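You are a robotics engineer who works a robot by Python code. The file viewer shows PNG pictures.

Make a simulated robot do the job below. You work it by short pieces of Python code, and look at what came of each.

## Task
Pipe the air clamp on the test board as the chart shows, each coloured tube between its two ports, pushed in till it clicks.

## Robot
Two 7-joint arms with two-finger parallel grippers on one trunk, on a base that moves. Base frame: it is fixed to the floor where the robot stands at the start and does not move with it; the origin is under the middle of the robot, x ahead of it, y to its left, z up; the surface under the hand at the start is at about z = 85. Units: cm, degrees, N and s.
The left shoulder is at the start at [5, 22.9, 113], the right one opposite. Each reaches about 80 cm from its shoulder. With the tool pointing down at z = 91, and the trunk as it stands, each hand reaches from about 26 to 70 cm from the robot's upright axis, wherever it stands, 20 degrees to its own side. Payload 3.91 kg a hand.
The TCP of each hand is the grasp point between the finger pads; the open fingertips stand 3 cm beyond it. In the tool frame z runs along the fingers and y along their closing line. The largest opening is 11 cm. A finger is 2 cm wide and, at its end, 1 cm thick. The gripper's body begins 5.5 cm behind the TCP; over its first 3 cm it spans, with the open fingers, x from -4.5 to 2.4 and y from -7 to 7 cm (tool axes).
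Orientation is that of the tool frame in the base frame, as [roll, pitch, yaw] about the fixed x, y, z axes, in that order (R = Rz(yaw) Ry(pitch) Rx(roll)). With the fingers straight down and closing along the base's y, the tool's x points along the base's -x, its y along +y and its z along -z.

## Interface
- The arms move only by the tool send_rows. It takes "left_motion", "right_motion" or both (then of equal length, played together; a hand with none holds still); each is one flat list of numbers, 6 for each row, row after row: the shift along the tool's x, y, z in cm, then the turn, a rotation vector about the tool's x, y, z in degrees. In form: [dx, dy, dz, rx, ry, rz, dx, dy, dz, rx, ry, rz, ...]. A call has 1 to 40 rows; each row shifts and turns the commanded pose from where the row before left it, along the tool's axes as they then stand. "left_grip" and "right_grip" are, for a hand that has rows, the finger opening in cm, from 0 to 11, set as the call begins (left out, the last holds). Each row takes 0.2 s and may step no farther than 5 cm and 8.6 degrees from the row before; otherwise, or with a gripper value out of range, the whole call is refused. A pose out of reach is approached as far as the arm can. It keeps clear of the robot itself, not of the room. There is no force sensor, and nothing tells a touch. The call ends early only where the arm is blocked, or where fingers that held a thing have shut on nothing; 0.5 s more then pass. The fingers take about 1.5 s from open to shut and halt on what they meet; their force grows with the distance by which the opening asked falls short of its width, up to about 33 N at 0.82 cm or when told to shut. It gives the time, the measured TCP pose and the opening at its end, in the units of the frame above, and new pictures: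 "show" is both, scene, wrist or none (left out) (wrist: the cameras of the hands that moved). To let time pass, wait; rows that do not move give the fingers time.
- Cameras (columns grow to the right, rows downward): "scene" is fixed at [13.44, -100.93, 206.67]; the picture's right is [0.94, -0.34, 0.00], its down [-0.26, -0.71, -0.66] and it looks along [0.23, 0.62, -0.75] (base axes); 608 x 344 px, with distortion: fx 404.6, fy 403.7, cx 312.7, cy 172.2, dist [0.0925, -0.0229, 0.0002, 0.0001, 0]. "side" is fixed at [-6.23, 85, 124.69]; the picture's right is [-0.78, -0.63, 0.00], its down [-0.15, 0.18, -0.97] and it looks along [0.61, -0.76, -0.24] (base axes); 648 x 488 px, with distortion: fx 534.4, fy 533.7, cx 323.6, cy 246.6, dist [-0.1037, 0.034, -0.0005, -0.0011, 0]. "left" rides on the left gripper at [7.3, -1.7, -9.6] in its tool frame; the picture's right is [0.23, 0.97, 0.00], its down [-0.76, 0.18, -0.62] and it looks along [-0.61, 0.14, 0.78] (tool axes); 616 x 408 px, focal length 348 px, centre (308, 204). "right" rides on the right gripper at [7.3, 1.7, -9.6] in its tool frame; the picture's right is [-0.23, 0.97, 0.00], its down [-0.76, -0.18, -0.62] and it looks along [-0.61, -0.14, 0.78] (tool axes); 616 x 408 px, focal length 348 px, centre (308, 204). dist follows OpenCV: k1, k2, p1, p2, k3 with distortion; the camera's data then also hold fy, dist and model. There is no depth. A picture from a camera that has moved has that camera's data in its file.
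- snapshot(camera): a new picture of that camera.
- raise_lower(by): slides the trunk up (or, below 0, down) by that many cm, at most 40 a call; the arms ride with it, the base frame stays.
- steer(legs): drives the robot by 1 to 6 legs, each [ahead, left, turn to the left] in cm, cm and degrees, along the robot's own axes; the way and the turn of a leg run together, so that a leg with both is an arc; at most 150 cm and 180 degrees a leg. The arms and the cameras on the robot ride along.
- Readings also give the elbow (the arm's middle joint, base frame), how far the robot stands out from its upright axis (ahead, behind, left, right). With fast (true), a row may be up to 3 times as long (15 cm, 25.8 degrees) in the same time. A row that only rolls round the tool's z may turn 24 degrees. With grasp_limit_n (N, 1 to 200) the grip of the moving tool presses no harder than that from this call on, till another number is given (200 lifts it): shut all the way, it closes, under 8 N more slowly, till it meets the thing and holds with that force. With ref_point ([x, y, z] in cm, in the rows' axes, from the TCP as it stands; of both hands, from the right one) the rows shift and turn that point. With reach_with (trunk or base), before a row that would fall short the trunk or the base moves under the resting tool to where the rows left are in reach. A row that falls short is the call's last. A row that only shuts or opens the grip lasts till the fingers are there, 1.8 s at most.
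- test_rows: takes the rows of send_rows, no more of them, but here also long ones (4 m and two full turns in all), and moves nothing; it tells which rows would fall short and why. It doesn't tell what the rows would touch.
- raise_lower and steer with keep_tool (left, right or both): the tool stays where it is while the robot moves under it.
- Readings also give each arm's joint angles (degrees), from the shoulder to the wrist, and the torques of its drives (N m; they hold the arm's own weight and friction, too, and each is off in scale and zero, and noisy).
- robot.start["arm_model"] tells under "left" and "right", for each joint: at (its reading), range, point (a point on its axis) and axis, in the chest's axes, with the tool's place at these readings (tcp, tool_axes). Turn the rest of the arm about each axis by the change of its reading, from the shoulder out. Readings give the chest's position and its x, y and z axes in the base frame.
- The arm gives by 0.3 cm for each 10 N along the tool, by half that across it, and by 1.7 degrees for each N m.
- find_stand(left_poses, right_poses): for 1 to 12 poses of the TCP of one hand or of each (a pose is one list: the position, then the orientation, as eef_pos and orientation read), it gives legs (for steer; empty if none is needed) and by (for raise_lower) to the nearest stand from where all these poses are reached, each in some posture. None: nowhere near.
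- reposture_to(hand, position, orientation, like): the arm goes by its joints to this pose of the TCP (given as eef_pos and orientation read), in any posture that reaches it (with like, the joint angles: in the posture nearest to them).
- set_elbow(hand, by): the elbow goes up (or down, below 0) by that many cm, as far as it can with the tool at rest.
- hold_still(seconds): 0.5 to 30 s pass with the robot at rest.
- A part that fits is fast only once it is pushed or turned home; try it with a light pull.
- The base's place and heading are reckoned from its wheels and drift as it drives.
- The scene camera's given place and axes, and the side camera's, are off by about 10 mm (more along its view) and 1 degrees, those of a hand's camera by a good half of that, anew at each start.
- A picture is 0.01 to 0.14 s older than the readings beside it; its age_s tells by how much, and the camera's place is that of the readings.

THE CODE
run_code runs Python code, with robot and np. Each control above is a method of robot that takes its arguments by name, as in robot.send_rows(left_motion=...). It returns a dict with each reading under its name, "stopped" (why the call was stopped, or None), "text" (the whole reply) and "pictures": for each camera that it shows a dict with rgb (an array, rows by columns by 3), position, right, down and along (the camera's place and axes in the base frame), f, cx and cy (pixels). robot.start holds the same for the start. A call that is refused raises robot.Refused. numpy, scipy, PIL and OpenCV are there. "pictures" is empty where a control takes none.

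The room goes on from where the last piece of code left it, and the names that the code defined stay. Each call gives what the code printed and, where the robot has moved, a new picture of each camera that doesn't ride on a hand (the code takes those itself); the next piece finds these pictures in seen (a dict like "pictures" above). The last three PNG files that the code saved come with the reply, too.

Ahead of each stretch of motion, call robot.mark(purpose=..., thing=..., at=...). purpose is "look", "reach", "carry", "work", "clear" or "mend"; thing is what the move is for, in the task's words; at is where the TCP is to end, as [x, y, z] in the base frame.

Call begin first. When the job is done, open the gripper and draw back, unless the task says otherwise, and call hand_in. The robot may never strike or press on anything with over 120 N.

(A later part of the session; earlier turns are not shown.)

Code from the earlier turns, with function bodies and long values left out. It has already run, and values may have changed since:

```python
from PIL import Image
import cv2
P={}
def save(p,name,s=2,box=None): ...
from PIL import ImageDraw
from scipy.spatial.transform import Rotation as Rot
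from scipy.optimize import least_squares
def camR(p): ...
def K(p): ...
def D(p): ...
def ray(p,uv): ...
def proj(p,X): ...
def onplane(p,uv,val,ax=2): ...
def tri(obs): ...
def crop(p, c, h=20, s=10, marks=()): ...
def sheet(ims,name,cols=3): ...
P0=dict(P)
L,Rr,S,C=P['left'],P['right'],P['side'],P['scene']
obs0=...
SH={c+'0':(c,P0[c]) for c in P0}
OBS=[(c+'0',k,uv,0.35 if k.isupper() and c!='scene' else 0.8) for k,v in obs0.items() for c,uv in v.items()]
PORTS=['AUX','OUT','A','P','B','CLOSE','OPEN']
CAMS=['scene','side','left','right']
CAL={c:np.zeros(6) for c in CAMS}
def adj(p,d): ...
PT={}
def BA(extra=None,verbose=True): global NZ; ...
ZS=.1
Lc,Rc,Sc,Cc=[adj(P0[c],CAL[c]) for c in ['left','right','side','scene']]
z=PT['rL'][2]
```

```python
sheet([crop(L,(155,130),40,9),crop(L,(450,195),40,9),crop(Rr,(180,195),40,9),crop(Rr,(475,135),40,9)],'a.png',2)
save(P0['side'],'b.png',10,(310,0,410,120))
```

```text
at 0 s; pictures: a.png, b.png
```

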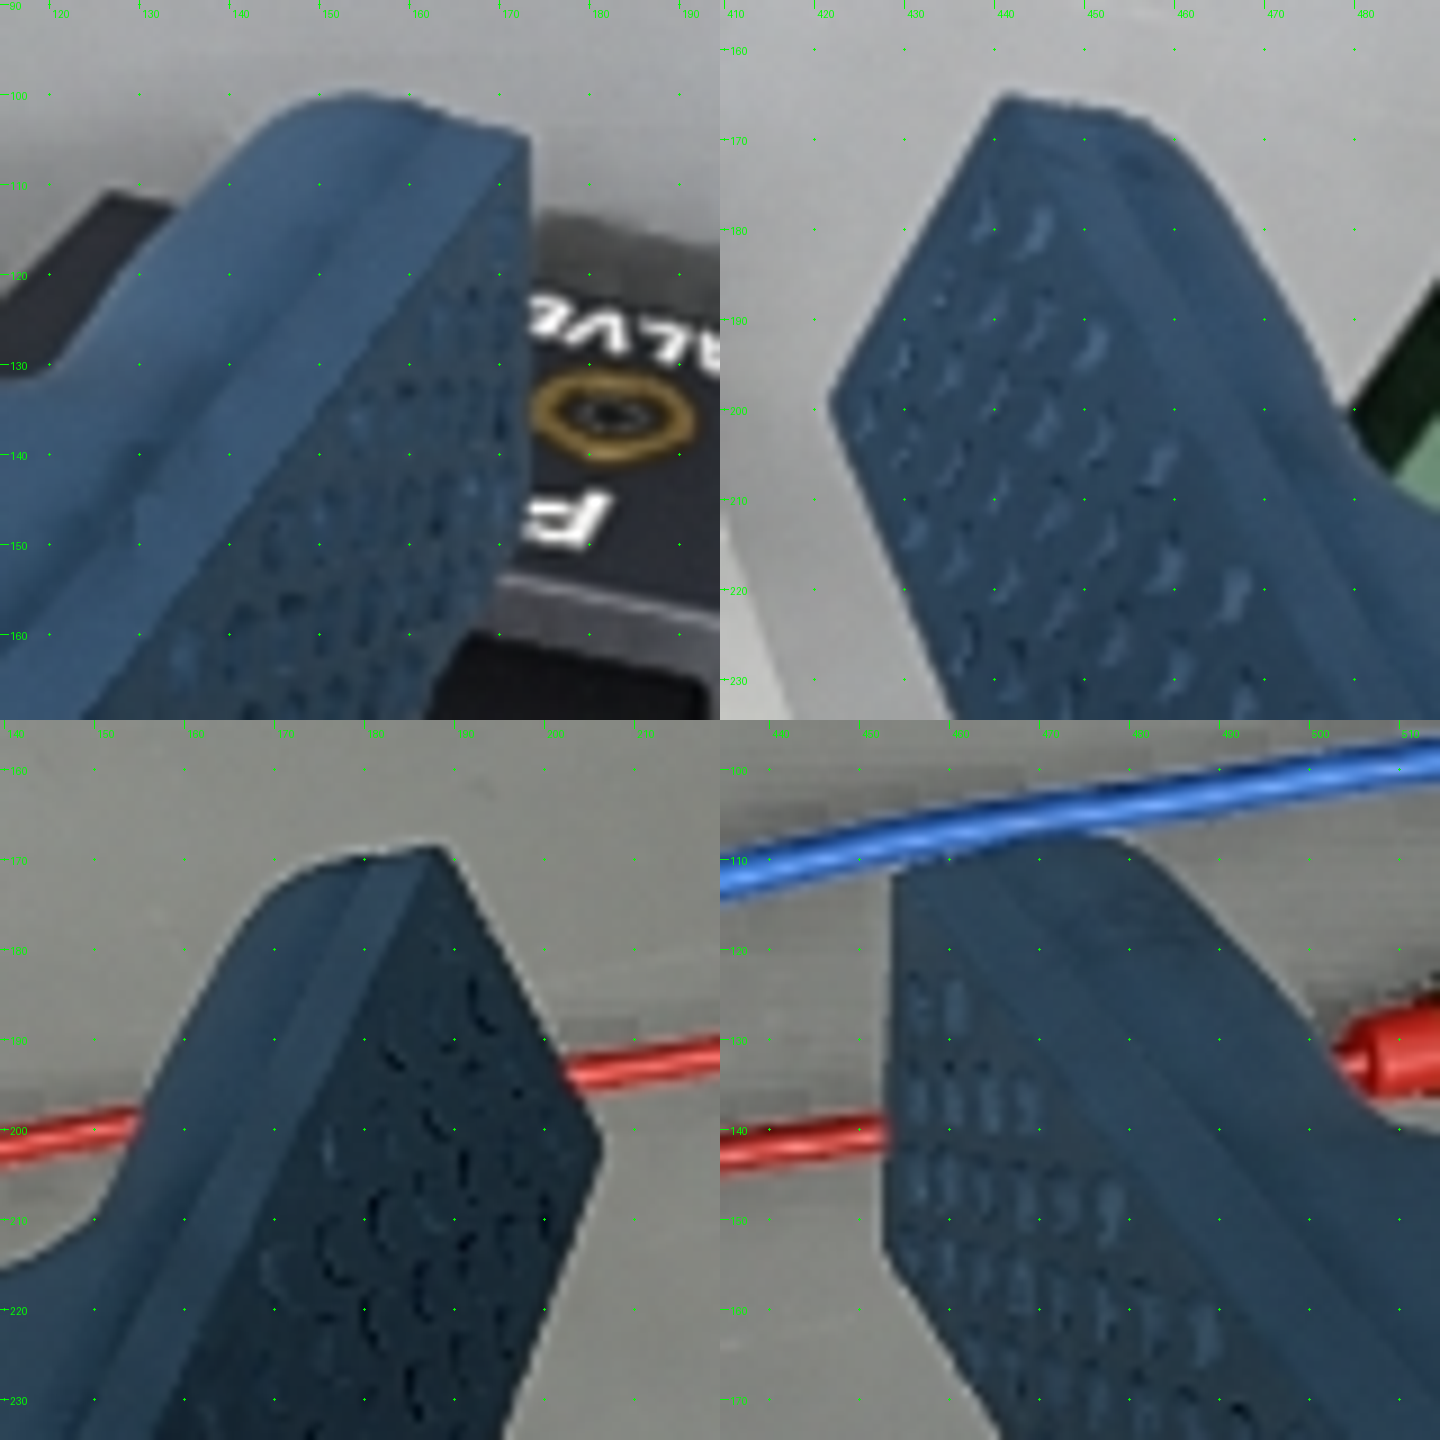

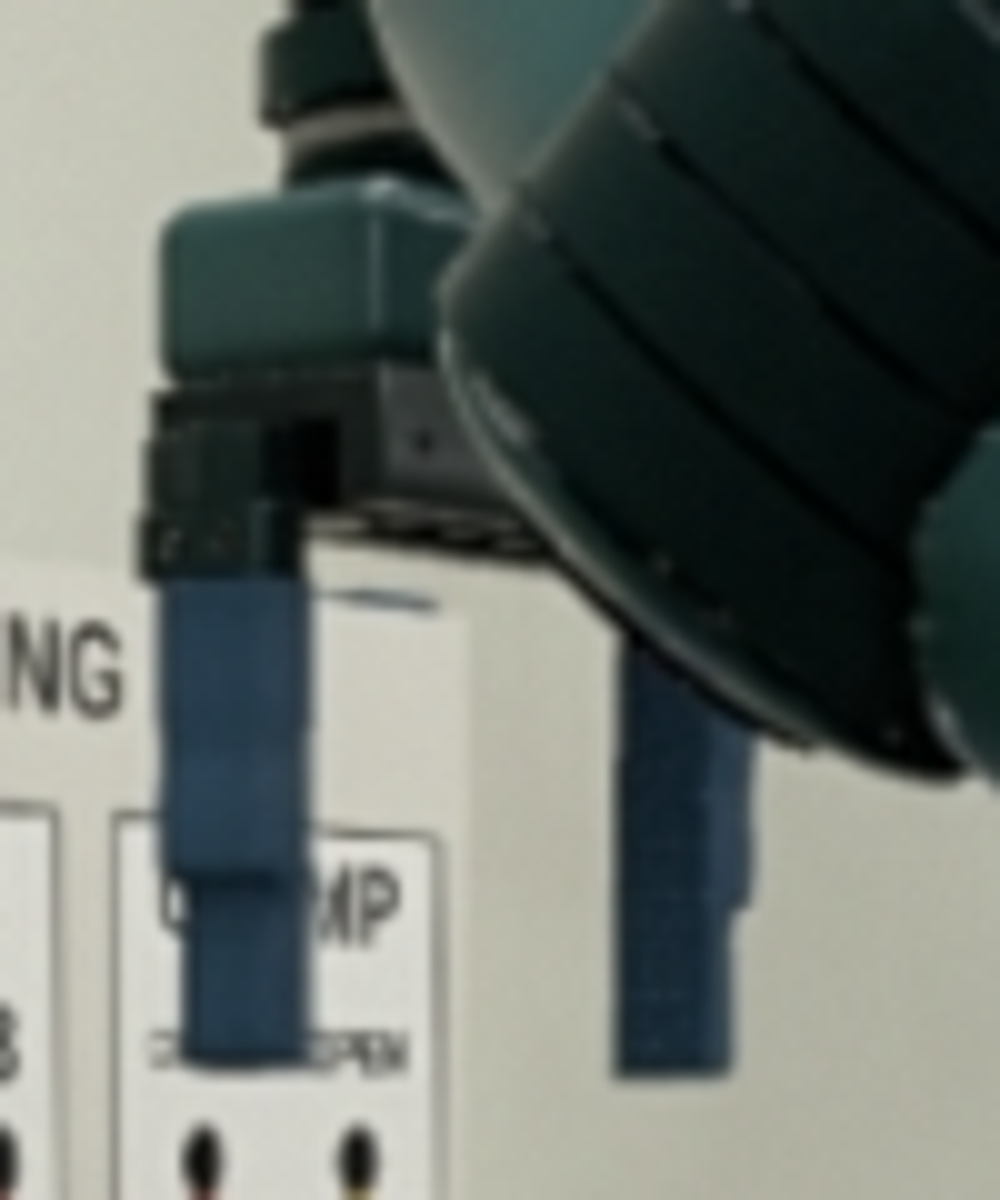

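```python
def pose(r,h): return np.array(r[h+'_eef_pos'],float),Rot.from_euler('xyz',r[h+'_orientation'],degrees=True).as_matrix()
r0=robot.snapshot(camera='left'); print(r0.keys())
MOUNT={}
for h in ['left','right']:
    r=robot.snapshot(camera=h); p=r['pictures'][h]; t,R=pose(r if h+'_eef_pos' in r else robot.start,h)
    m=dict(p); m.pop('rgb'); m['position']=R.T@(p['position']-t)
    for k in['right','down','along']: m[k]=R.T@p[k]
    MOUNT[h]=m; print(h,t,m)
FOBS=[('left',1,-5.49,(173.4,104.3)),('left',1,5.49,(441,164.5)),('left',-1,5.49,(421.4,199.3)),
('right',1,-5.49,(188.7,168.3)),('right',-1,-5.49,(206.7,202)),('right',1,5.49,(453.5,110.5)),('right',-1,5.49,(452.5,153.3))]
for h,x,y,uv in FOBS:
    print(h,x,y,onplane(MOUNT[h],uv,3),onplane(adj(MOUNT[h],CAL[h]),uv,3))
def fing(cal,pt):
    return np.concatenate([(proj(adj(MOUNT[h],cal[h]),[x,y,3])-uv)/1.0 for h,x,y,uv in FOBS])
BA(fing); print(fing(CAL,PT))
```

```text
dict_keys(['stopped', 'text', 'taken', 'pictures'])
left [ 46.    11.5  128.75] {'position': array([ 7.19, -1.72, -9.75]), 'right': array([ 0.23,  0.97, -0.  ]), 'down': array([-0.76,  0.18, -0.62]), 'along': array([-0.61,  0.14,  0.78]), 'f': 347.7, 'cx': 308.0, 'cy': 204.0, 'age_s': 0.045}
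right [ 36.11 -20.75 117.03] {'position': array([ 7.28,  1.81, -9.45]), 'right': array([-0.23,  0.97, -0.  ]), 'down': array([-0.76, -0.18, -0.62]), 'along': array([-0.61, -0.14,  0.78]), 'f': 347.7, 'cx': 308.0, 'cy': 204.0, 'age_s': 0.028}
left 1 -5.49 [ 0.87 -5.49  3.  ] [ 0.82 -5.29  3.  ]
left 1 5.49 [0.74 5.69 3.  ] [0.84 5.84 3.  ]
left -1 5.49 [-1.21  5.68  3.  ] [-1.1   5.85  3.  ]
right 1 -5.49 [ 0.65 -4.9   3.  ] [ 0.77 -5.44  3.  ]
right -1 -5.49 [-1.21 -4.89  3.  ] [-1.14 -5.44  3.  ]
right 1 5.49 [0.76 5.94 3.  ] [0.84 5.69 3.  ]
right -1 5.49 [-1.14  5.95  3.  ] [-1.11  5.69  3.  ]
cost 11.890408842390968 84
scene [ 0.1  -0.05  1.4  -0.83  0.49  0.12] [0.62 0.63 0.92 0.23 0.23 0.29]
side [-0.52  0.46  0.45 -0.3   0.34  0.14] [0.4  0.46 0.58 0.23 0.19 0.27]
left [-0.06 -0.2   0.12 -0.03  0.15 -0.5 ] [0.06 0.07 0.06 0.27 0.2  0.16]
right [-0.51 -0.07 -0.28 -0.03 -0.27  0.31] [0.07 0.08 0.05 0.28 0.24 0.15]
A [66.56  3.34 92.17] [0.25 0.13 0.27]
AUX [66.6  27.54 92.18] [0.26 0.21 0.26]
B [66.52 -8.67 92.18] [0.25 0.14 0.26]
CLOSE [ 66.5  -26.44  92.18] [0.27 0.19 0.27]
OPEN [ 66.49 -34.87  92.16] [0.29 0.23 0.27]
OUT [66.6  21.15 92.18] [0.26 0.18 0.27]
P [66.54 -2.67 92.18] [0.24 0.13 0.26]
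bL [49.85 47.73 85.83] [0.26 0.32 0.27]
bL_tip [49.89 50.25 85.79] [0.26 0.34 0.27]
bR [ 49.72 -14.03  85.79] [0.2  0.15 0.27]
rL [54.74  2.9  85.81] [0.22 0.15 0.27]
rL_tip [54.82  5.51 85.74] [0.22 0.15 0.27]
rR [ 53.74 -58.87  85.79] [0.26 0.42 0.27]
yL [40.93 41.69 85.81] [0.23 0.29 0.27]
yL_tip [41.03 44.27 85.77] [0.24 0.3  0.27]
yR [ 41.55 -20.09  85.79] [0.17 0.15 0.27]
[ 0.17 -0.25  0.32 -0.62 -0.68  0.92 -0.4  -1.18  0.73  0.75 -0.16 -0.54 -0.07  1.  ]
at 0 s; pictures: none, as the robot has not moved
```

```python
from scipy.interpolate import PchipInterpolator, CubicSpline
for h,sy in(('left',-1),('right',1)): MOUNT[h]['position']=np.array([7.3,1.7*sy,-9.6])
def RF(psi,th,roll=0):
    t=np.radians(th); R=np.array([[np.cos(t),0,np.sin(t)],[0,-1,0],[np.sin(t),0,-np.cos(t)]]).T
    return Rot.from_euler('z',psi,degrees=True).as_matrix()@R
GP=np.array([-0.22,0,2.86])   # hex centre in tool frame for 45 deg grip
def st2pose(s):
    R=RF(s[3],s[4]); return np.array(s[:3])-R@GP,R
CMD={h:pose(robot.start,h) for h in['left','right']}
ST={}
for h,psi in(('left',-180),('right',180)):
    R=RF(psi,0); CMD[h]=(CMD[h][0],R); ST[h]=np.r_[CMD[h][0]+R@GP,psi,0]
def curve(h,keys):
    Kk=np.array([ST[h]]+[np.array(k,float) for k in keys])
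    d=np.array([max(np.linalg.norm((b-a)[:3]),np.linalg.norm((b-a)[3:])/2.5,1e-3) for a,b in zip(Kk,Kk[1:])])**.7
    u=np.r_[0,np.cumsum(d)]; S_=PchipInterpolator(u,Kk)(np.linspace(0,u[-1],400))
    return S_
def cost(S_,v,w):
    Ps=np.array([st2pose(s)[0] for s in S_]); return np.r_[0,np.cumsum(np.maximum(np.linalg.norm(np.diff(Ps,axis=0),axis=1)/v,np.linalg.norm(np.diff(S_[:,3:],axis=0),axis=1)/w)+1e-9)]
def prof(n,ramp=2.5):
    k=np.arange(n)+.5; w=np.minimum(1,np.minimum(k,n-k)/ramp); return np.cumsum(w)/w.sum(),w.max()/w.sum()
def plan(v=3.6,w=7.8,n=None,**hk):
    cs={h:curve(h,k) for h,k in hk.items()}; co={h:cost(c,v,w) for h,c in cs.items()}; T=max(c[-1] for c in co.values())
    if n is None:
        n=1
        while prof(n)[1]*T>1: n+=1
    out={}
    for h in hk:
        f=prof(n)[0]*co[h][-1]; S_=np.array([np.interp(f,co[h],cs[h][:,j]) for j in range(5)]).T
        p,R=CMD[h]; rows=[]
        for s in S_:
            p2,R2=st2pose(s); rows+=list(R.T@(p2-p))+list(np.degrees(Rot.from_matrix(R.T@R2).as_rotvec())); p,R=p2,R2
        out[h]=([float(x) for x in rows],S_)
    return out
def test(**kw):
    o=plan(**kw); r=robot.test_rows(**{h+'_motion':o[h][0] for h in o}); print(len(list(o.values())[0][1]),'rows',r['text'])
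LOG=[]
def report(r,hs):
    for h in hs:
        t,R=pose(r,h); print(h,'grip pt',t+R@GP,'err',t-CMD[h][0],'rot',np.degrees(Rot.from_matrix(R@CMD[h][1].T).as_rotvec()),'w',r[h+'_gripper_width'],'\n  q',r[h+'_joint angles'],'tq',r[h+'_joint torques'],'elbow',r[h+'_elbow'])
    print('t',r['t'],'stopped',r['stopped'],'chest',r['chest position'])
def go(purpose,thing,grip={},show='wrist',opts={},main=None,**kw):
    global last
    o=plan(**kw); m=main or list(o)[0]
    robot.mark(purpose=purpose,thing=thing,at=[round(float(x),1) for x in st2pose(o[m][1][-1])[0]])
    a={h+'_motion':o[h][0] for h in o}; a.update({h+'_grip':g for h,g in grip.items()})
    r=robot.send_rows(show=show,**a,**opts); last=r
    for h in o: ST[h]=o[h][1][-1].copy(); CMD[h]=st2pose(ST[h])
    LOG.append((r,{h:CMD[h] for h in CMD})); report(r,list(o))
    if r['stopped']: print(r['text'])
    return r
test(left=[[49.7,-10,103,-100,40],[49.7,-13.5,92,-90,45],[49.7,-14,85.8,-90,45]])
test(left=[[50,6,109,-75,45],[55,-2.7,95,0,45],[65.3,-2.7,92.2,0,45]])
test(right=[[52,-3,103,100,40],[54.7,2.9,85.8,90,45],[60,-8.7,92.2,0,45],[65.3,-8.7,92.2,0,45]])
```

```text
20 rows every row is in reach
31 rows every row is in reach
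33 rows every row is in reach
at 0 s; pictures: scene, side
```

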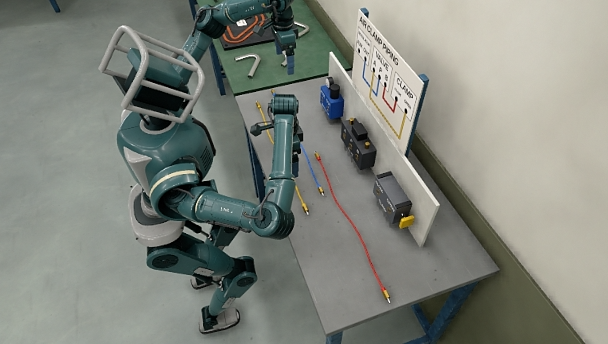

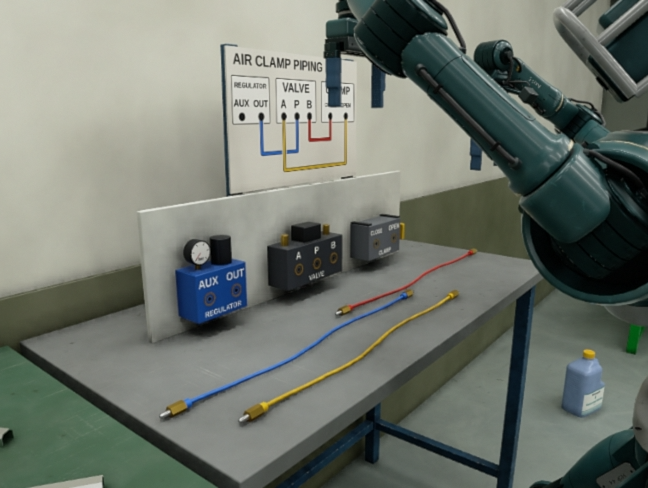

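```python
r=go('reach','blue tube, right plug',grip={'left':3.8},left=[[49.5,-8,104,-104,38],[49.7,-13.6,89.8,-90,45]])
print(r.keys())
def shot(r,h,name):
    p=r['pictures'][h]; SH[name]=(h,p); t,R=pose(r,h); print('mount',R.T@(p['position']-t)); return p
p=shot(r,'left','l1'); save(p,'a.png',2)
q=adj(p,CAL['left']); print({n:proj(q,PT[n]) for n in PT})
```

```text
left grip pt [ 49.7  -13.57  89.84] err [0.01 0.02 0.04] rot [ 0.2   0.14 -0.14] w 3.73 
  q [97.3, 9.0, -115.2, 77.1, -40.7, 32.0, -50.8] tq [15.3, 0.24, 6.06, -1.49, 0.26, -0.48, -0.04] elbow [35.78, 25.97, 115.95]
t 4.0 stopped None chest [0.1, 0.01, 112.88]
dict_keys(['stopped', 'text', 't', 'left_eef_pos', 'left_orientation', 'left_gripper_width', 'left_joint angles', 'left_joint torques', 'left_elbow', 'right_eef_pos', 'right_orientation', 'right_gripper_width', 'right_joint angles', 'right_joint torques', 'right_elbow', "left joints allow a turn about the tool's z of", 'trunk travel left (down, up)', 'robot x, y, heading', 'stands out', 'chest position', 'chest axes', 'pictures'])
mount [ 7.37 -1.63 -9.58]
{'A': array([-554.14,  738.82]), 'AUX': array([-1395.87,  2826.56]), 'B': array([-338.28,  204.01]), 'CLOSE': array([-122.11, -334.56]), 'OPEN': array([ -45.82, -522.66]), 'OUT': array([-1085.81,  2056.61]), 'P': array([-436.87,  448.08]), 'bL': array([ -45.75, 2070.24]), 'bL_tip': array([ -70.3 , 2198.73]), 'bR': array([294.48, 174.61]), 'rL': array([121.09, 516.35]), 'rL_tip': array([106.04, 579.09]), 'rR': array([ 350.76, -485.19]), 'yL': array([ 268.38, 1661.  ]), 'yL_tip': array([ 252.85, 1762.92]), 'yR': array([448.37, 101.87])}
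at 4 s; pictures: scene, side, a.png
```

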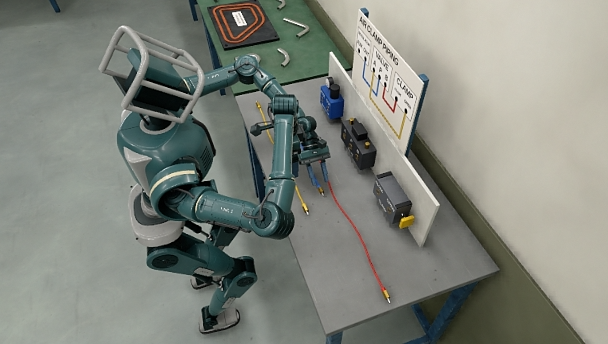

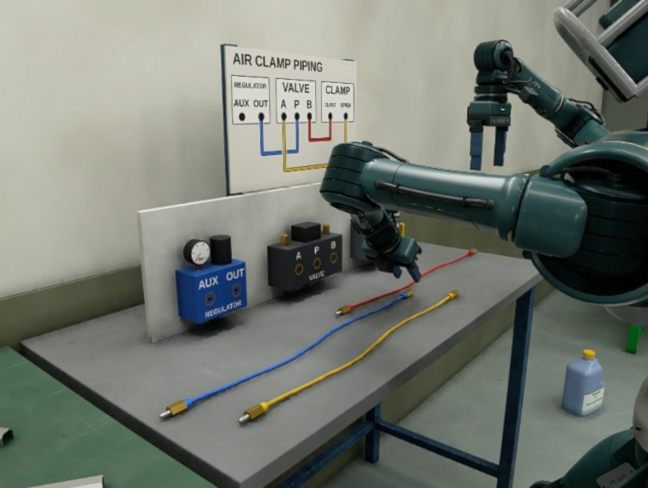

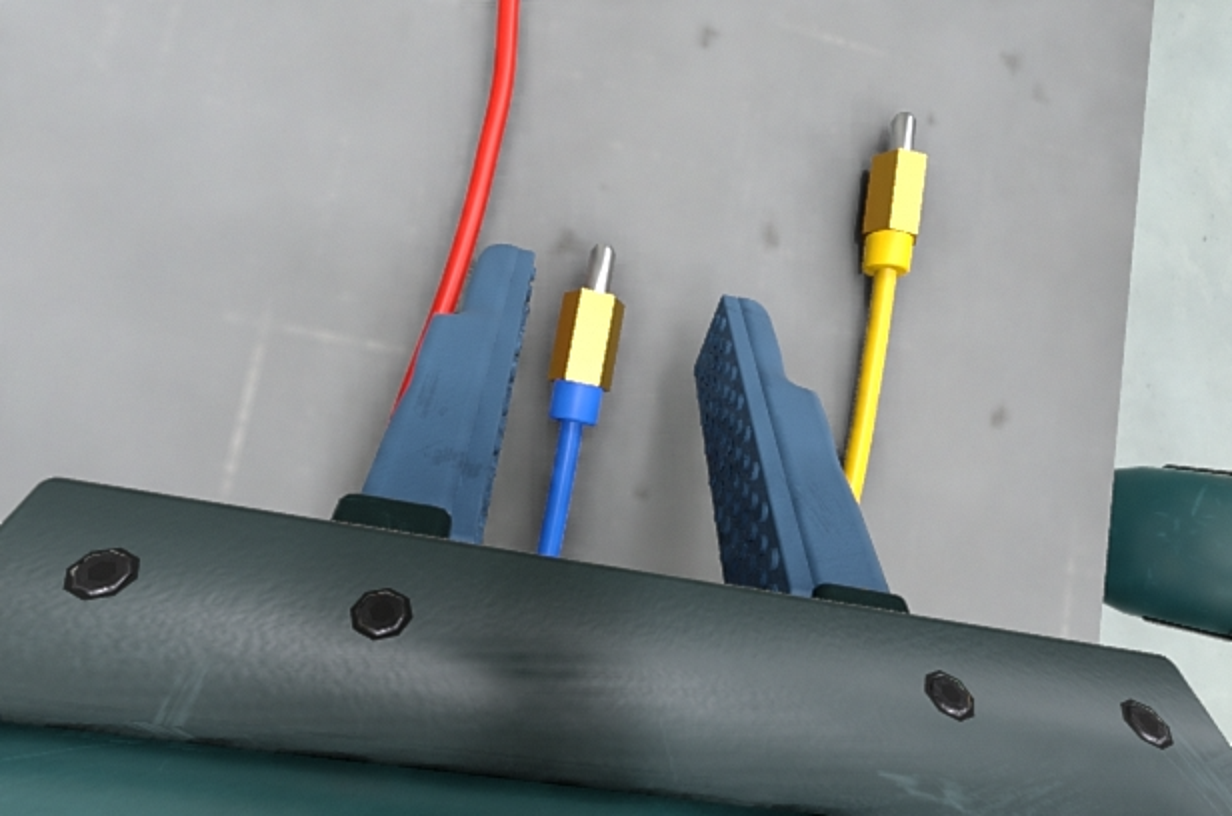

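```python
S1=seen['side'];C1=seen['scene']
sheet([crop(p,(294,168),50,8),crop(p,(447,98),50,8)],'a.png',2)
sheet([crop(p,(262,135),16,12),crop(p,(358,160),32,6),crop(S1,(408,280),24,8),crop(C1,(319,185),16,12)],'b.png',4)
```

```text
at 4 s; pictures: a.png, b.png
```

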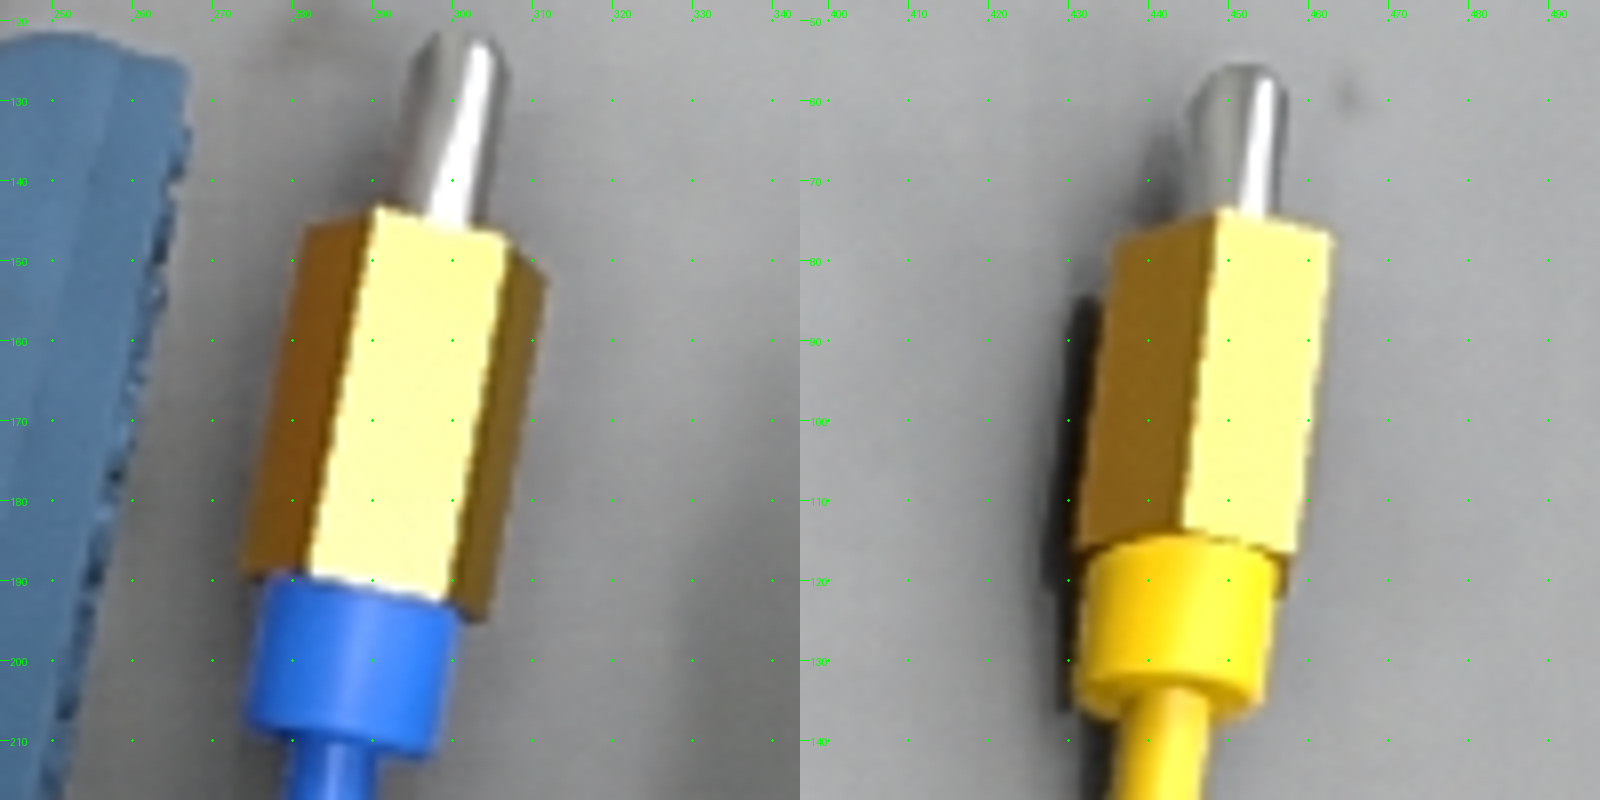

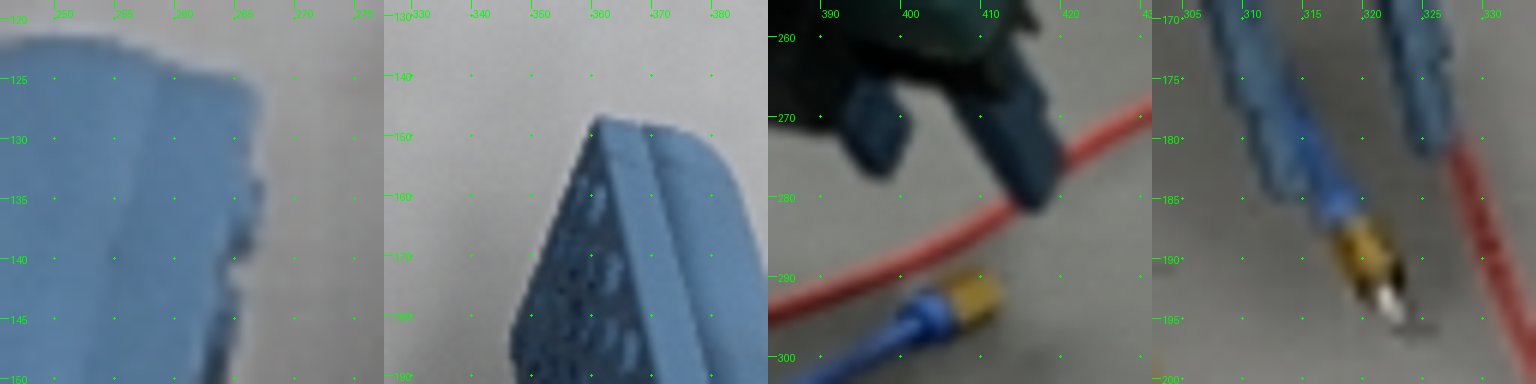

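```python
from scipy.ndimage import gaussian_filter
def spot(p,uv,s=2):
    g=p['rgb'].astype(float).mean(2); d=gaussian_filter(g,3*s)-gaussian_filter(g,s)
    x,y=int(uv[0]),int(uv[1]); w=d[y-5:y+6,x-5:x+6]; w=np.maximum(w-.6*w.max(),0); Y,X=np.mgrid[y-5:y+6,x-5:x+6]
    return ((w*X).sum()/w.sum(),(w*Y).sum()/w.sum())
for i,(a,b) in enumerate([((770,235),(695,185)),((999,414),(743,22)),((1010,62),(541,97)),((708,37),(617,247))]):
    OBS+=[('l1','t%d'%i,spot(p,np.array(a)/2,2.5),.6),('right0','t%d'%i,spot(Rr,np.array(b)/2,1.5),.5)]
OBS+=[('l1','bR',(292.8,170.65),.5),('l1','yR',(446.4,99.8),.7)]
FOBS+=[('left',1,-1.87,(266.8,125.2)),('left',1,1.87,(361,146.4)),('left',-1,1.87,(346.3,184))]
def setpose(name,r,h,cmd):
    p=dict(r['pictures'][h]); t,R=pose(r,h); m=MOUNT[h]; Rm=camR(adj(m,np.zeros(6)))
    Rp=camR(adj(p,np.zeros(6)))@Rm.T; tp=p['position']-Rp@m['position']
    Ra=Rot.from_matrix([R,Rp]).mean().as_matrix(); ta=(t+tp)/2
    print('pic-cmd',tp-cmd[0],np.degrees(Rot.from_matrix(Rp@cmd[1].T).as_rotvec()),'read-cmd',t-cmd[0],np.degrees(Rot.from_matrix(R@cmd[1].T).as_rotvec()))
    p['position']=ta+Ra@m['position']; p['right'],p['down'],p['along']=(Ra@Rm).T; p['tool']=(ta,Ra); SH[name]=(h,p); return p
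p=setpose('l1',r,'left',CMD['left'])
t1,R1=p['tool']
XOBS=[('side',t1+R1@[-1,2.3,3],(416.3,282)),('side',t1+R1@[-1,-2.2,3],(397.5,278))]
def fing(cal,pt):
    a=[(proj(adj(MOUNT[h],cal[h]),[x,y,3])-uv)/1.0 for h,x,y,uv in FOBS]
    a+=[(proj(adj(P0[c],cal[c]),X)-uv)/1.0 for c,X,uv in XOBS]
    a+=[[(pt[n][2]+.7-pt['bR'][2])/.05 for n in pt if n[0]=='t']]
    return np.concatenate(a)
BA(fing); print(fing(CAL,PT))
```

```text
pic-cmd [-0.04 -0.03  0.08] [ 0.2   0.01 -0.21] read-cmd [0.01 0.02 0.04] [ 0.2   0.14 -0.14]
cost 18.226124628729927 106
scene [ 0.13 -0.05  1.58 -0.79  0.51  0.1 ] [0.62 0.63 0.72 0.23 0.23 0.28]
side [-0.58  0.39  0.41 -0.28  0.32  0.16] [0.39 0.42 0.42 0.22 0.18 0.26]
left [-0.12 -0.03  0.09 -0.01  0.21 -0.48] [0.05 0.05 0.06 0.19 0.16 0.14]
right [-0.39 -0.24 -0.18 -0.32 -0.28  0.38] [0.06 0.06 0.05 0.21 0.21 0.15]
A [66.66  3.36 92.27] [0.14 0.1  0.16]
AUX [66.71 27.57 92.27] [0.17 0.14 0.16]
B [66.6  -8.63 92.28] [0.13 0.11 0.15]
CLOSE [ 66.57 -26.38  92.29] [0.14 0.13 0.16]
OPEN [ 66.56 -34.79  92.26] [0.16 0.16 0.16]
OUT [66.71 21.18 92.27] [0.16 0.12 0.16]
P [66.63 -2.65 92.27] [0.13 0.1  0.15]
bL [49.94 47.78 85.9 ] [0.2  0.2  0.15]
bL_tip [49.98 50.31 85.87] [0.21 0.21 0.14]
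bR [ 49.86 -14.02  85.86] [0.07 0.07 0.13]
rL [54.86  2.9  85.88] [0.12 0.11 0.14]
rL_tip [54.94  5.51 85.81] [0.13 0.12 0.15]
rR [ 53.83 -58.74  85.86] [0.19 0.28 0.15]
t0 [ 45.04 -18.35  85.16] [0.07 0.08 0.13]
t1 [ 37.07 -14.42  85.15] [0.08 0.08 0.13]
t2 [ 37.9  -25.92  85.17] [0.09 0.1  0.13]
t3 [ 47.88 -23.95  85.16] [0.07 0.1  0.13]
yL [41.02 41.73 85.88] [0.18 0.18 0.14]
yL_tip [41.12 44.33 85.84] [0.18 0.19 0.14]
yR [ 41.7  -20.    85.84] [0.08 0.09 0.13]
[-0.03 -0.28  0.61 -0.59 -0.45  1.01 -0.31 -1.08  0.89  0.68 -0.2  -0.57 -0.14  0.84  2.08  0.14 -1.03 -0.72 -1.25  0.79 -0.01 -0.88  0.88 -0.67
 -0.05 -0.12  0.22  0.01]
at 4 s; pictures: none, as the robot has not moved
```

```python
r=go('reach','blue tube, right plug',left=[[49.85,-14.02,85.92,-90,45]],v=2)
p2=setpose('l2',r,'left',CMD['left'])
def grip(purpose,thing,show='wrist',opts={},**g):
    global last
    h=list(g)[0]; robot.mark(purpose=purpose,thing=thing,at=[round(float(x),1) for x in CMD[h][0]])
    a={}
    for h,v in g.items(): a[h+'_motion']=[0.]*6; a[h+'_grip']=v
    r=robot.send_rows(show=show,**a,**opts); last=r; LOG.append((r,dict(CMD))); report(r,list(g)); return r
q=adj(p2,CAL['left'])
sheet([crop(p2,(310,160),70,6,marks=[proj(q,PT['bR']),proj(adj(MOUNT['left'],CAL['left']),GP)])],'a.png',1)
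```

```text
left grip pt [ 49.93 -14.03  86.07] err [ 0.09 -0.02  0.15] rot [ 0.2   0.07 -0.17] w 3.73 
  q [92.4, 6.9, -116.2, 73.2, -40.7, 30.3, -54.4] tq [14.52, 0.59, 5.39, -1.52, 0.18, -0.57, -0.05] elbow [35.88, 24.81, 113.3]
t 5.0 stopped None chest [0.05, -0.0, 113.27]
pic-cmd [ 0.27 -0.07  0.3 ] [ 0.31 -0.   -0.3 ] read-cmd [ 0.09 -0.02  0.15] [ 0.2   0.07 -0.17]
at 5 s; pictures: scene, side, a.png
```

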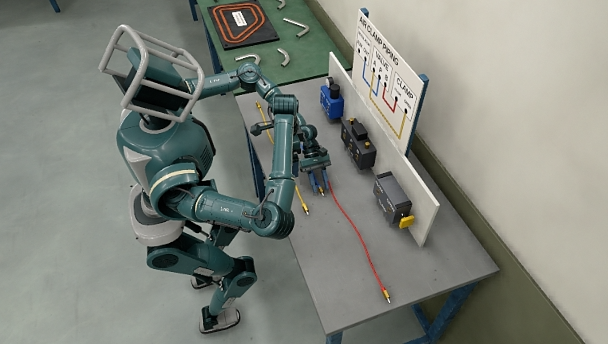

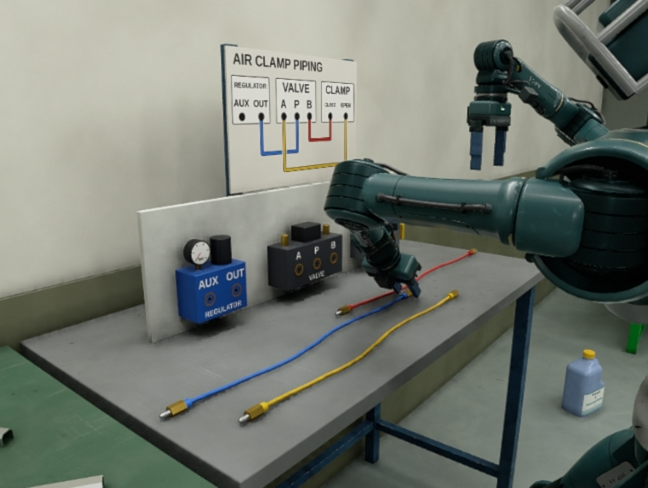

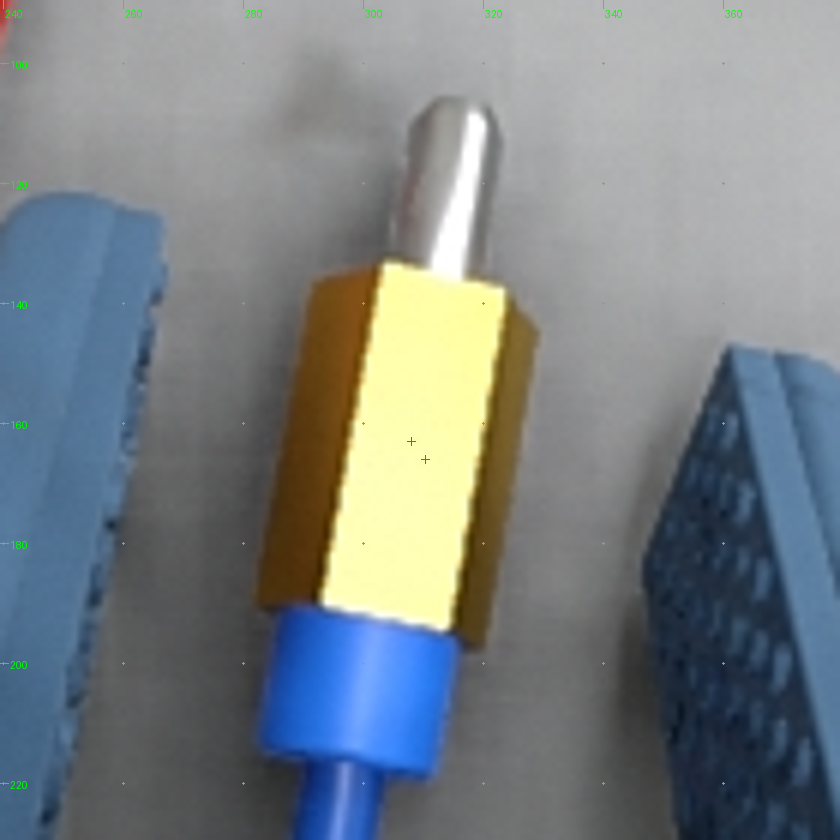

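```python
def snap(c): return robot.snapshot(camera=c)['pictures'][c]
def toolof(p,h):
    m=MOUNT[h]; Rm=camR(adj(m,np.zeros(6))); Rp=camR(adj(p,np.zeros(6)))@Rm.T; return p['position']-Rp@m['position'],Rp
for i in range(2):
    p3=snap('left'); print(toolof(p3,'left')[0]-CMD['left'][0],p3['age_s'],np.abs(p3['rgb'].astype(int)-p2['rgb']).mean())
S2=snap('side');C2=snap('scene')
sheet([crop(p3,(310,160),60,7),crop(S2,(408,288),21,20)],'a.png',2)
save(p3,'b.png',2)
print(r['text'])
```

```text
[ 0.27 -0.07  0.3 ] 0.051 2.896980572532043
[ 0.27 -0.07  0.3 ] 0.051 3.717411775316187
t: 5.0
left_eef_pos: [49.94, -12.17, 88.25]
left_orientation: [179.9, -44.8, -90.1]
left_gripper_width: 3.73
left_joint angles: [92.4, 6.9, -116.2, 73.2, -40.7, 30.3, -54.4]
left_joint torques: [14.52, 0.59, 5.39, -1.52, 0.18, -0.57, -0.05]
left_elbow: [35.88, 24.81, 113.3]
right_eef_pos: [36.07, -20.87, 117.17]
right_orientation: [180.0, 0.0, 179.8]
right_gripper_width: 10.97
right_joint angles: [114.0, 49.3, -74.7, 109.2, -61.8, 114.9, -111.5]
right_joint torques: [9.02, -1.16, 4.59, -2.09, -0.02, -0.06, 0.0]
right_elbow: [24.57, -44.95, 122.81]
left joints allow a turn about the tool's z of: [130.0, -270.0]
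trunk travel left (down, up): [-35.0, 15.3]
robot x, y, heading: [-0.15, 0.19, 0.1]
stands out: [55.6, 29.5, 31.9, 51.8]
chest position: [0.05, -0.0, 113.27]
chest axes: [[1.0, 0.0, -0.0002], [0.0, 1.0, 0.0001], [0.0002, -0.0001, 1.0]]
at 5 s; pictures: a.png, b.png
```

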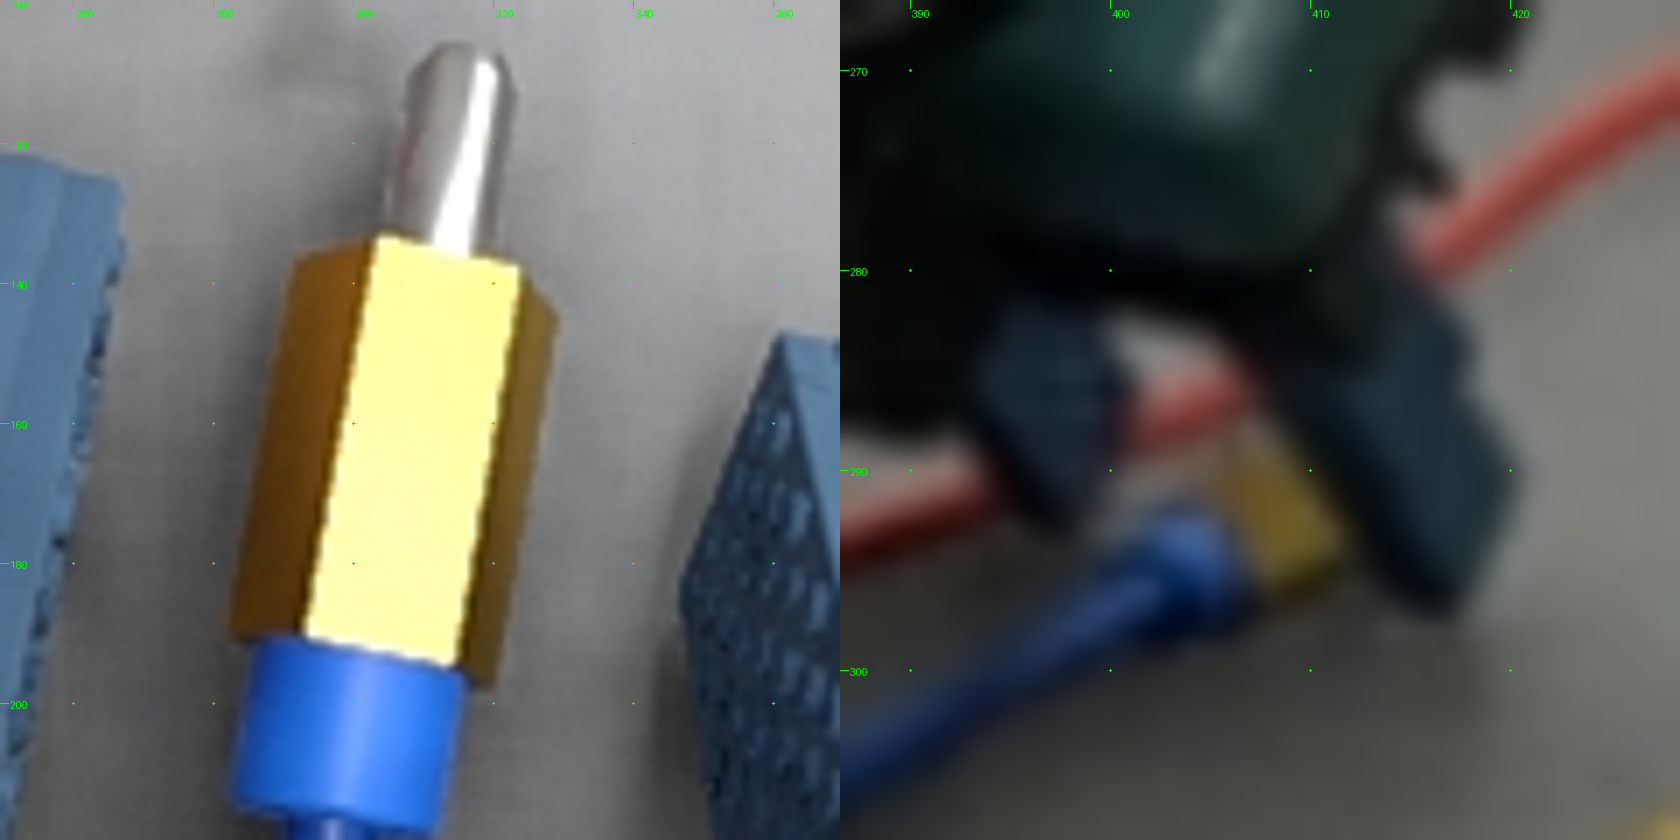

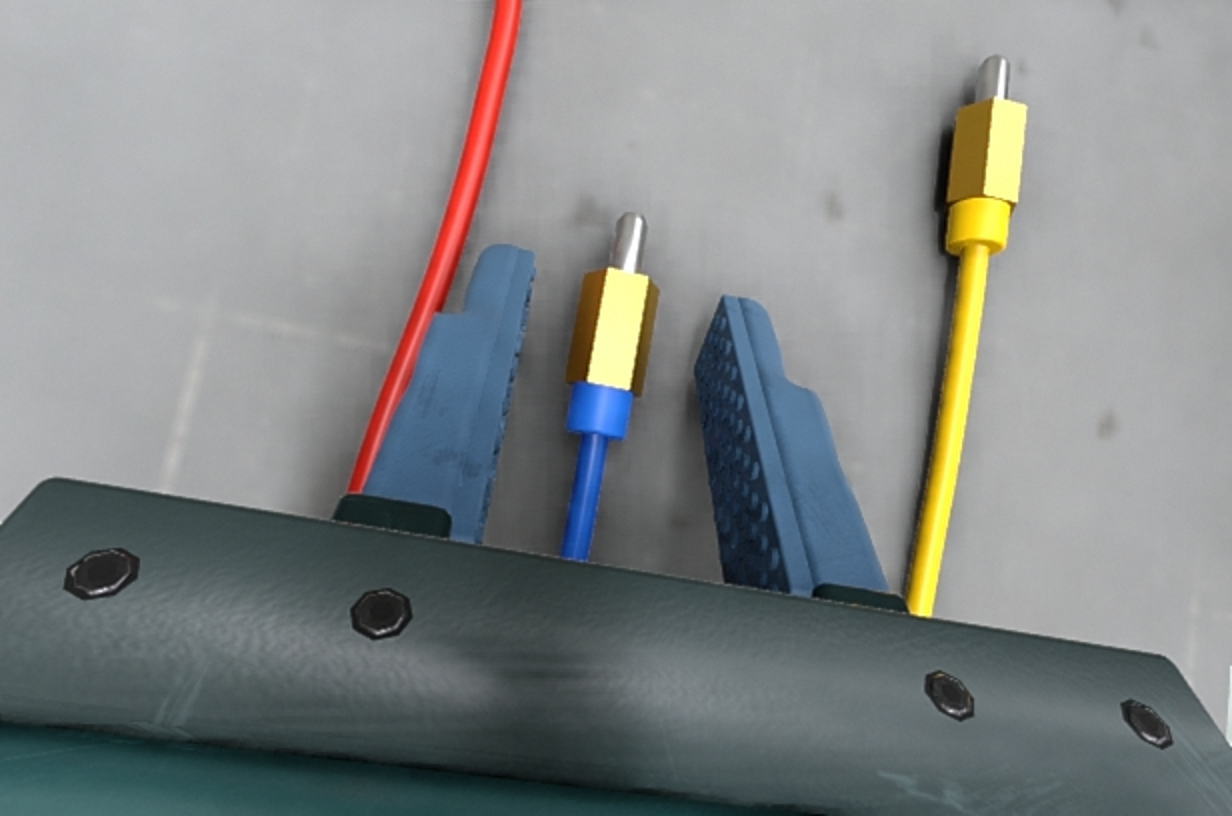

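```python
OBS+=[('l2','bR',(305.7,167.3),.5)]
for i,a in [(0,(834,207)),(1,(1106,424))]: OBS+=[('l2','t%d'%i,spot(p3,np.array(a)/2,3),.7)]
r=go('reach','blue tube, right plug',grip={'left':0},left=[[49.88,-14.02,85.75,-90,45]],n=4)
p=setpose('l3',r,'left',CMD['left'])
sheet([crop(p,(310,160),60,7),crop(snap('side'),(408,288),21,20)],'a.png',2)
```

```text
left grip pt [ 49.9  -14.11  85.95] err [ 0.01 -0.09  0.19] rot [-0.2 -0.   0.2] w 1.55 
  q [92.1, 7.2, -116.2, 73.6, -40.7, 29.5, -54.3] tq [12.67, 1.6, 3.35, -1.06, -0.29, -0.13, -0.1] elbow [35.71, 24.86, 113.35]
t 6.3 stopped None chest [-0.08, 0.05, 113.14]
pic-cmd [ 0.3  -0.15  0.34] [-0.21 -0.28  0.2 ] read-cmd [ 0.01 -0.09  0.19] [-0.2 -0.   0.2]
at 6 s; pictures: scene, side, a.png
```

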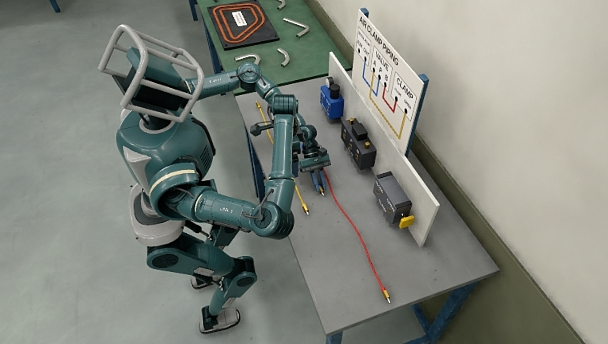

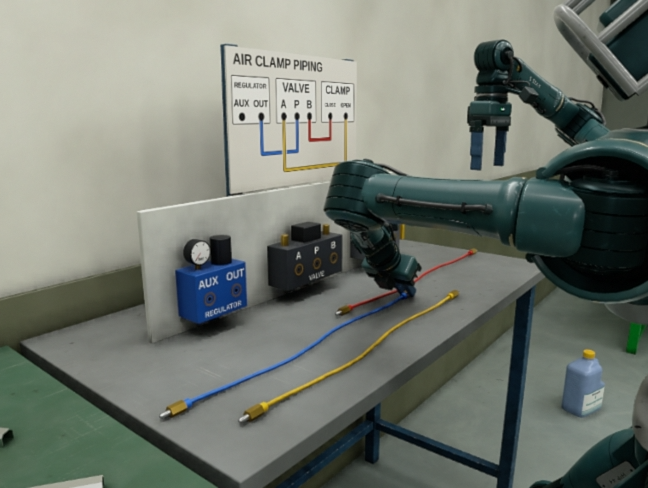

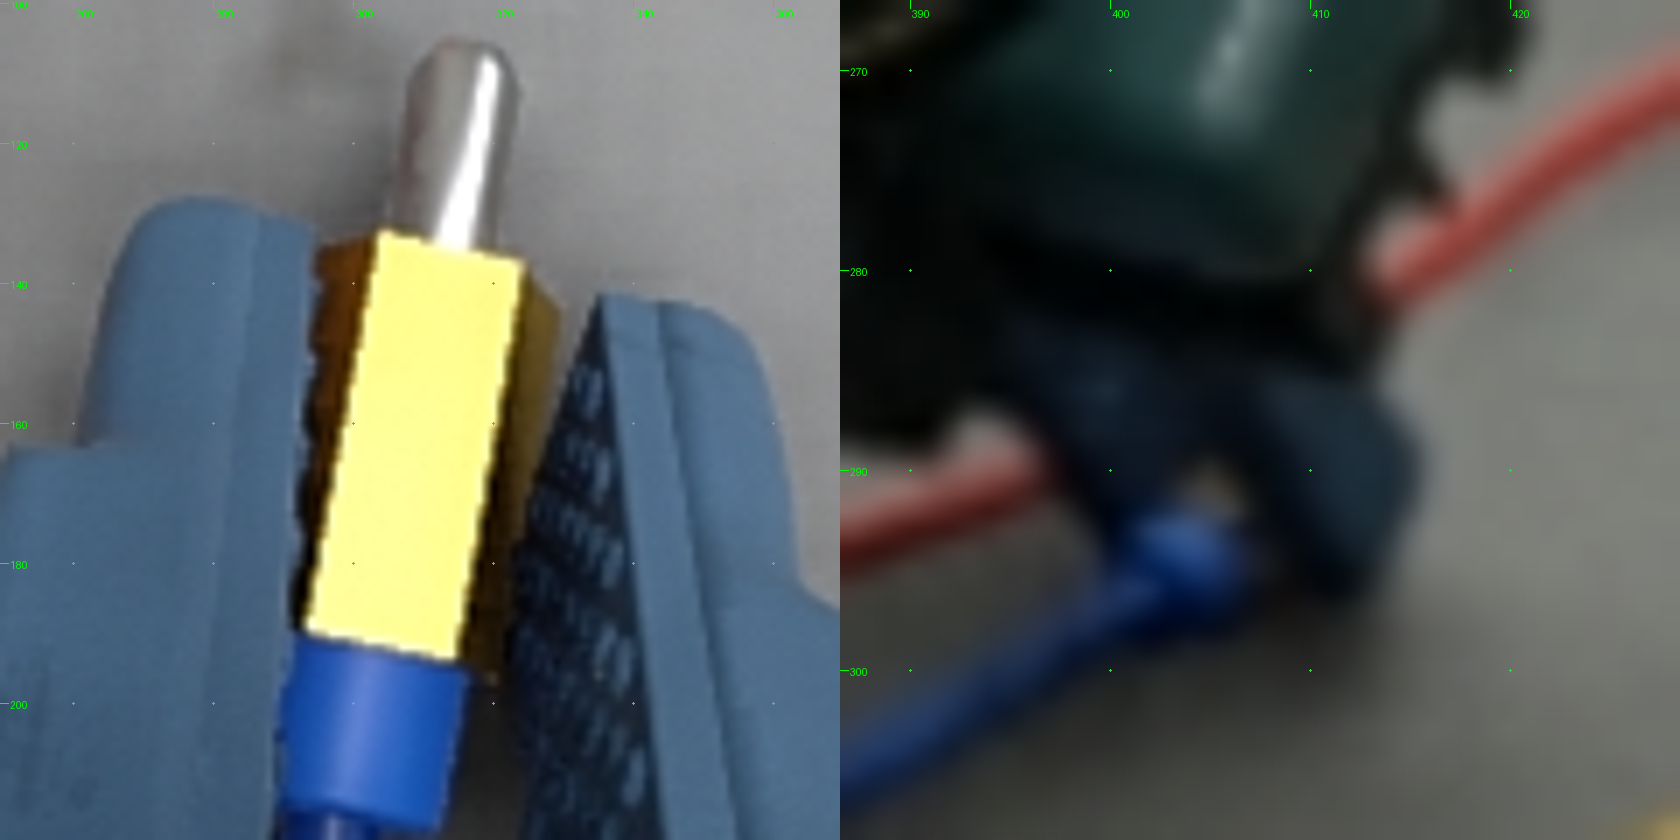

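```python
plan0=plan
def plan(delay=None,**kw):
    if delay is None: return plan0(**kw)
    hs=[h for h in kw if h in('left','right')]; rest={k:v for k,v in kw.items() if k not in hs}
    o={h:plan0(**{h:kw[h]},**rest)[h] for h in hs}; N=max(len(o[h][1])+delay.get(h,0) for h in hs)
    for h in hs:
        d=delay.get(h,0); e=N-d-len(o[h][1])
        o[h]=([0.]*6*d+o[h][0]+[0.]*6*e,np.array([ST[h]]*d+list(o[h][1])+[o[h][1][-1]]*e))
    return o
def hull(h,s):
    t,R=st2pose(s); pts=[[x,y,z] for x in(-4.5,-1,2.4) for y in(-7,-3.5,0,3.5,7) for z in(-5.5,-8.5,-11.5)]+[[0,y,z] for y in(-3,3) for z in(3,0,-3)]
    c=MOUNT[h]['position']; pts+=[c+[a,b,d] for a in(-2.5,2.5) for b in(-2.5,2.5) for d in(-2.5,1)]+[[a,b,-19] for a in(-4,4) for b in(-4,4)]+[GP+[1.9,0,1.9]]
    return t+np.array(pts)@R.T
def gap(**kw):
    o=plan(**kw); n=len(list(o.values())[0][1]); g=lambda h,i:o[h][1][i] if h in o else ST[h]
    print('gap',np.array([np.linalg.norm(hull('left',g('left',i))[:,None]-hull('right',g('right',i)),axis=2).min() for i in range(n)]).round(0))
kw=dict(left=[[50,-11,94,-90,45],[50,7,109,-80,45]],right=[[49,-11,103,112,36],[54.85,2.5,89.6,90,45]],delay={'right':3})
gap(**kw);test(**kw)
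```

```text
gap [18. 17. 16. 15. 13. 11. 12. 13. 15. 18. 18. 17. 16. 15. 14. 12. 10.  7.  6.  6.  6.]
21 rows every row is in reach
at 6 s; pictures: scene, side
```

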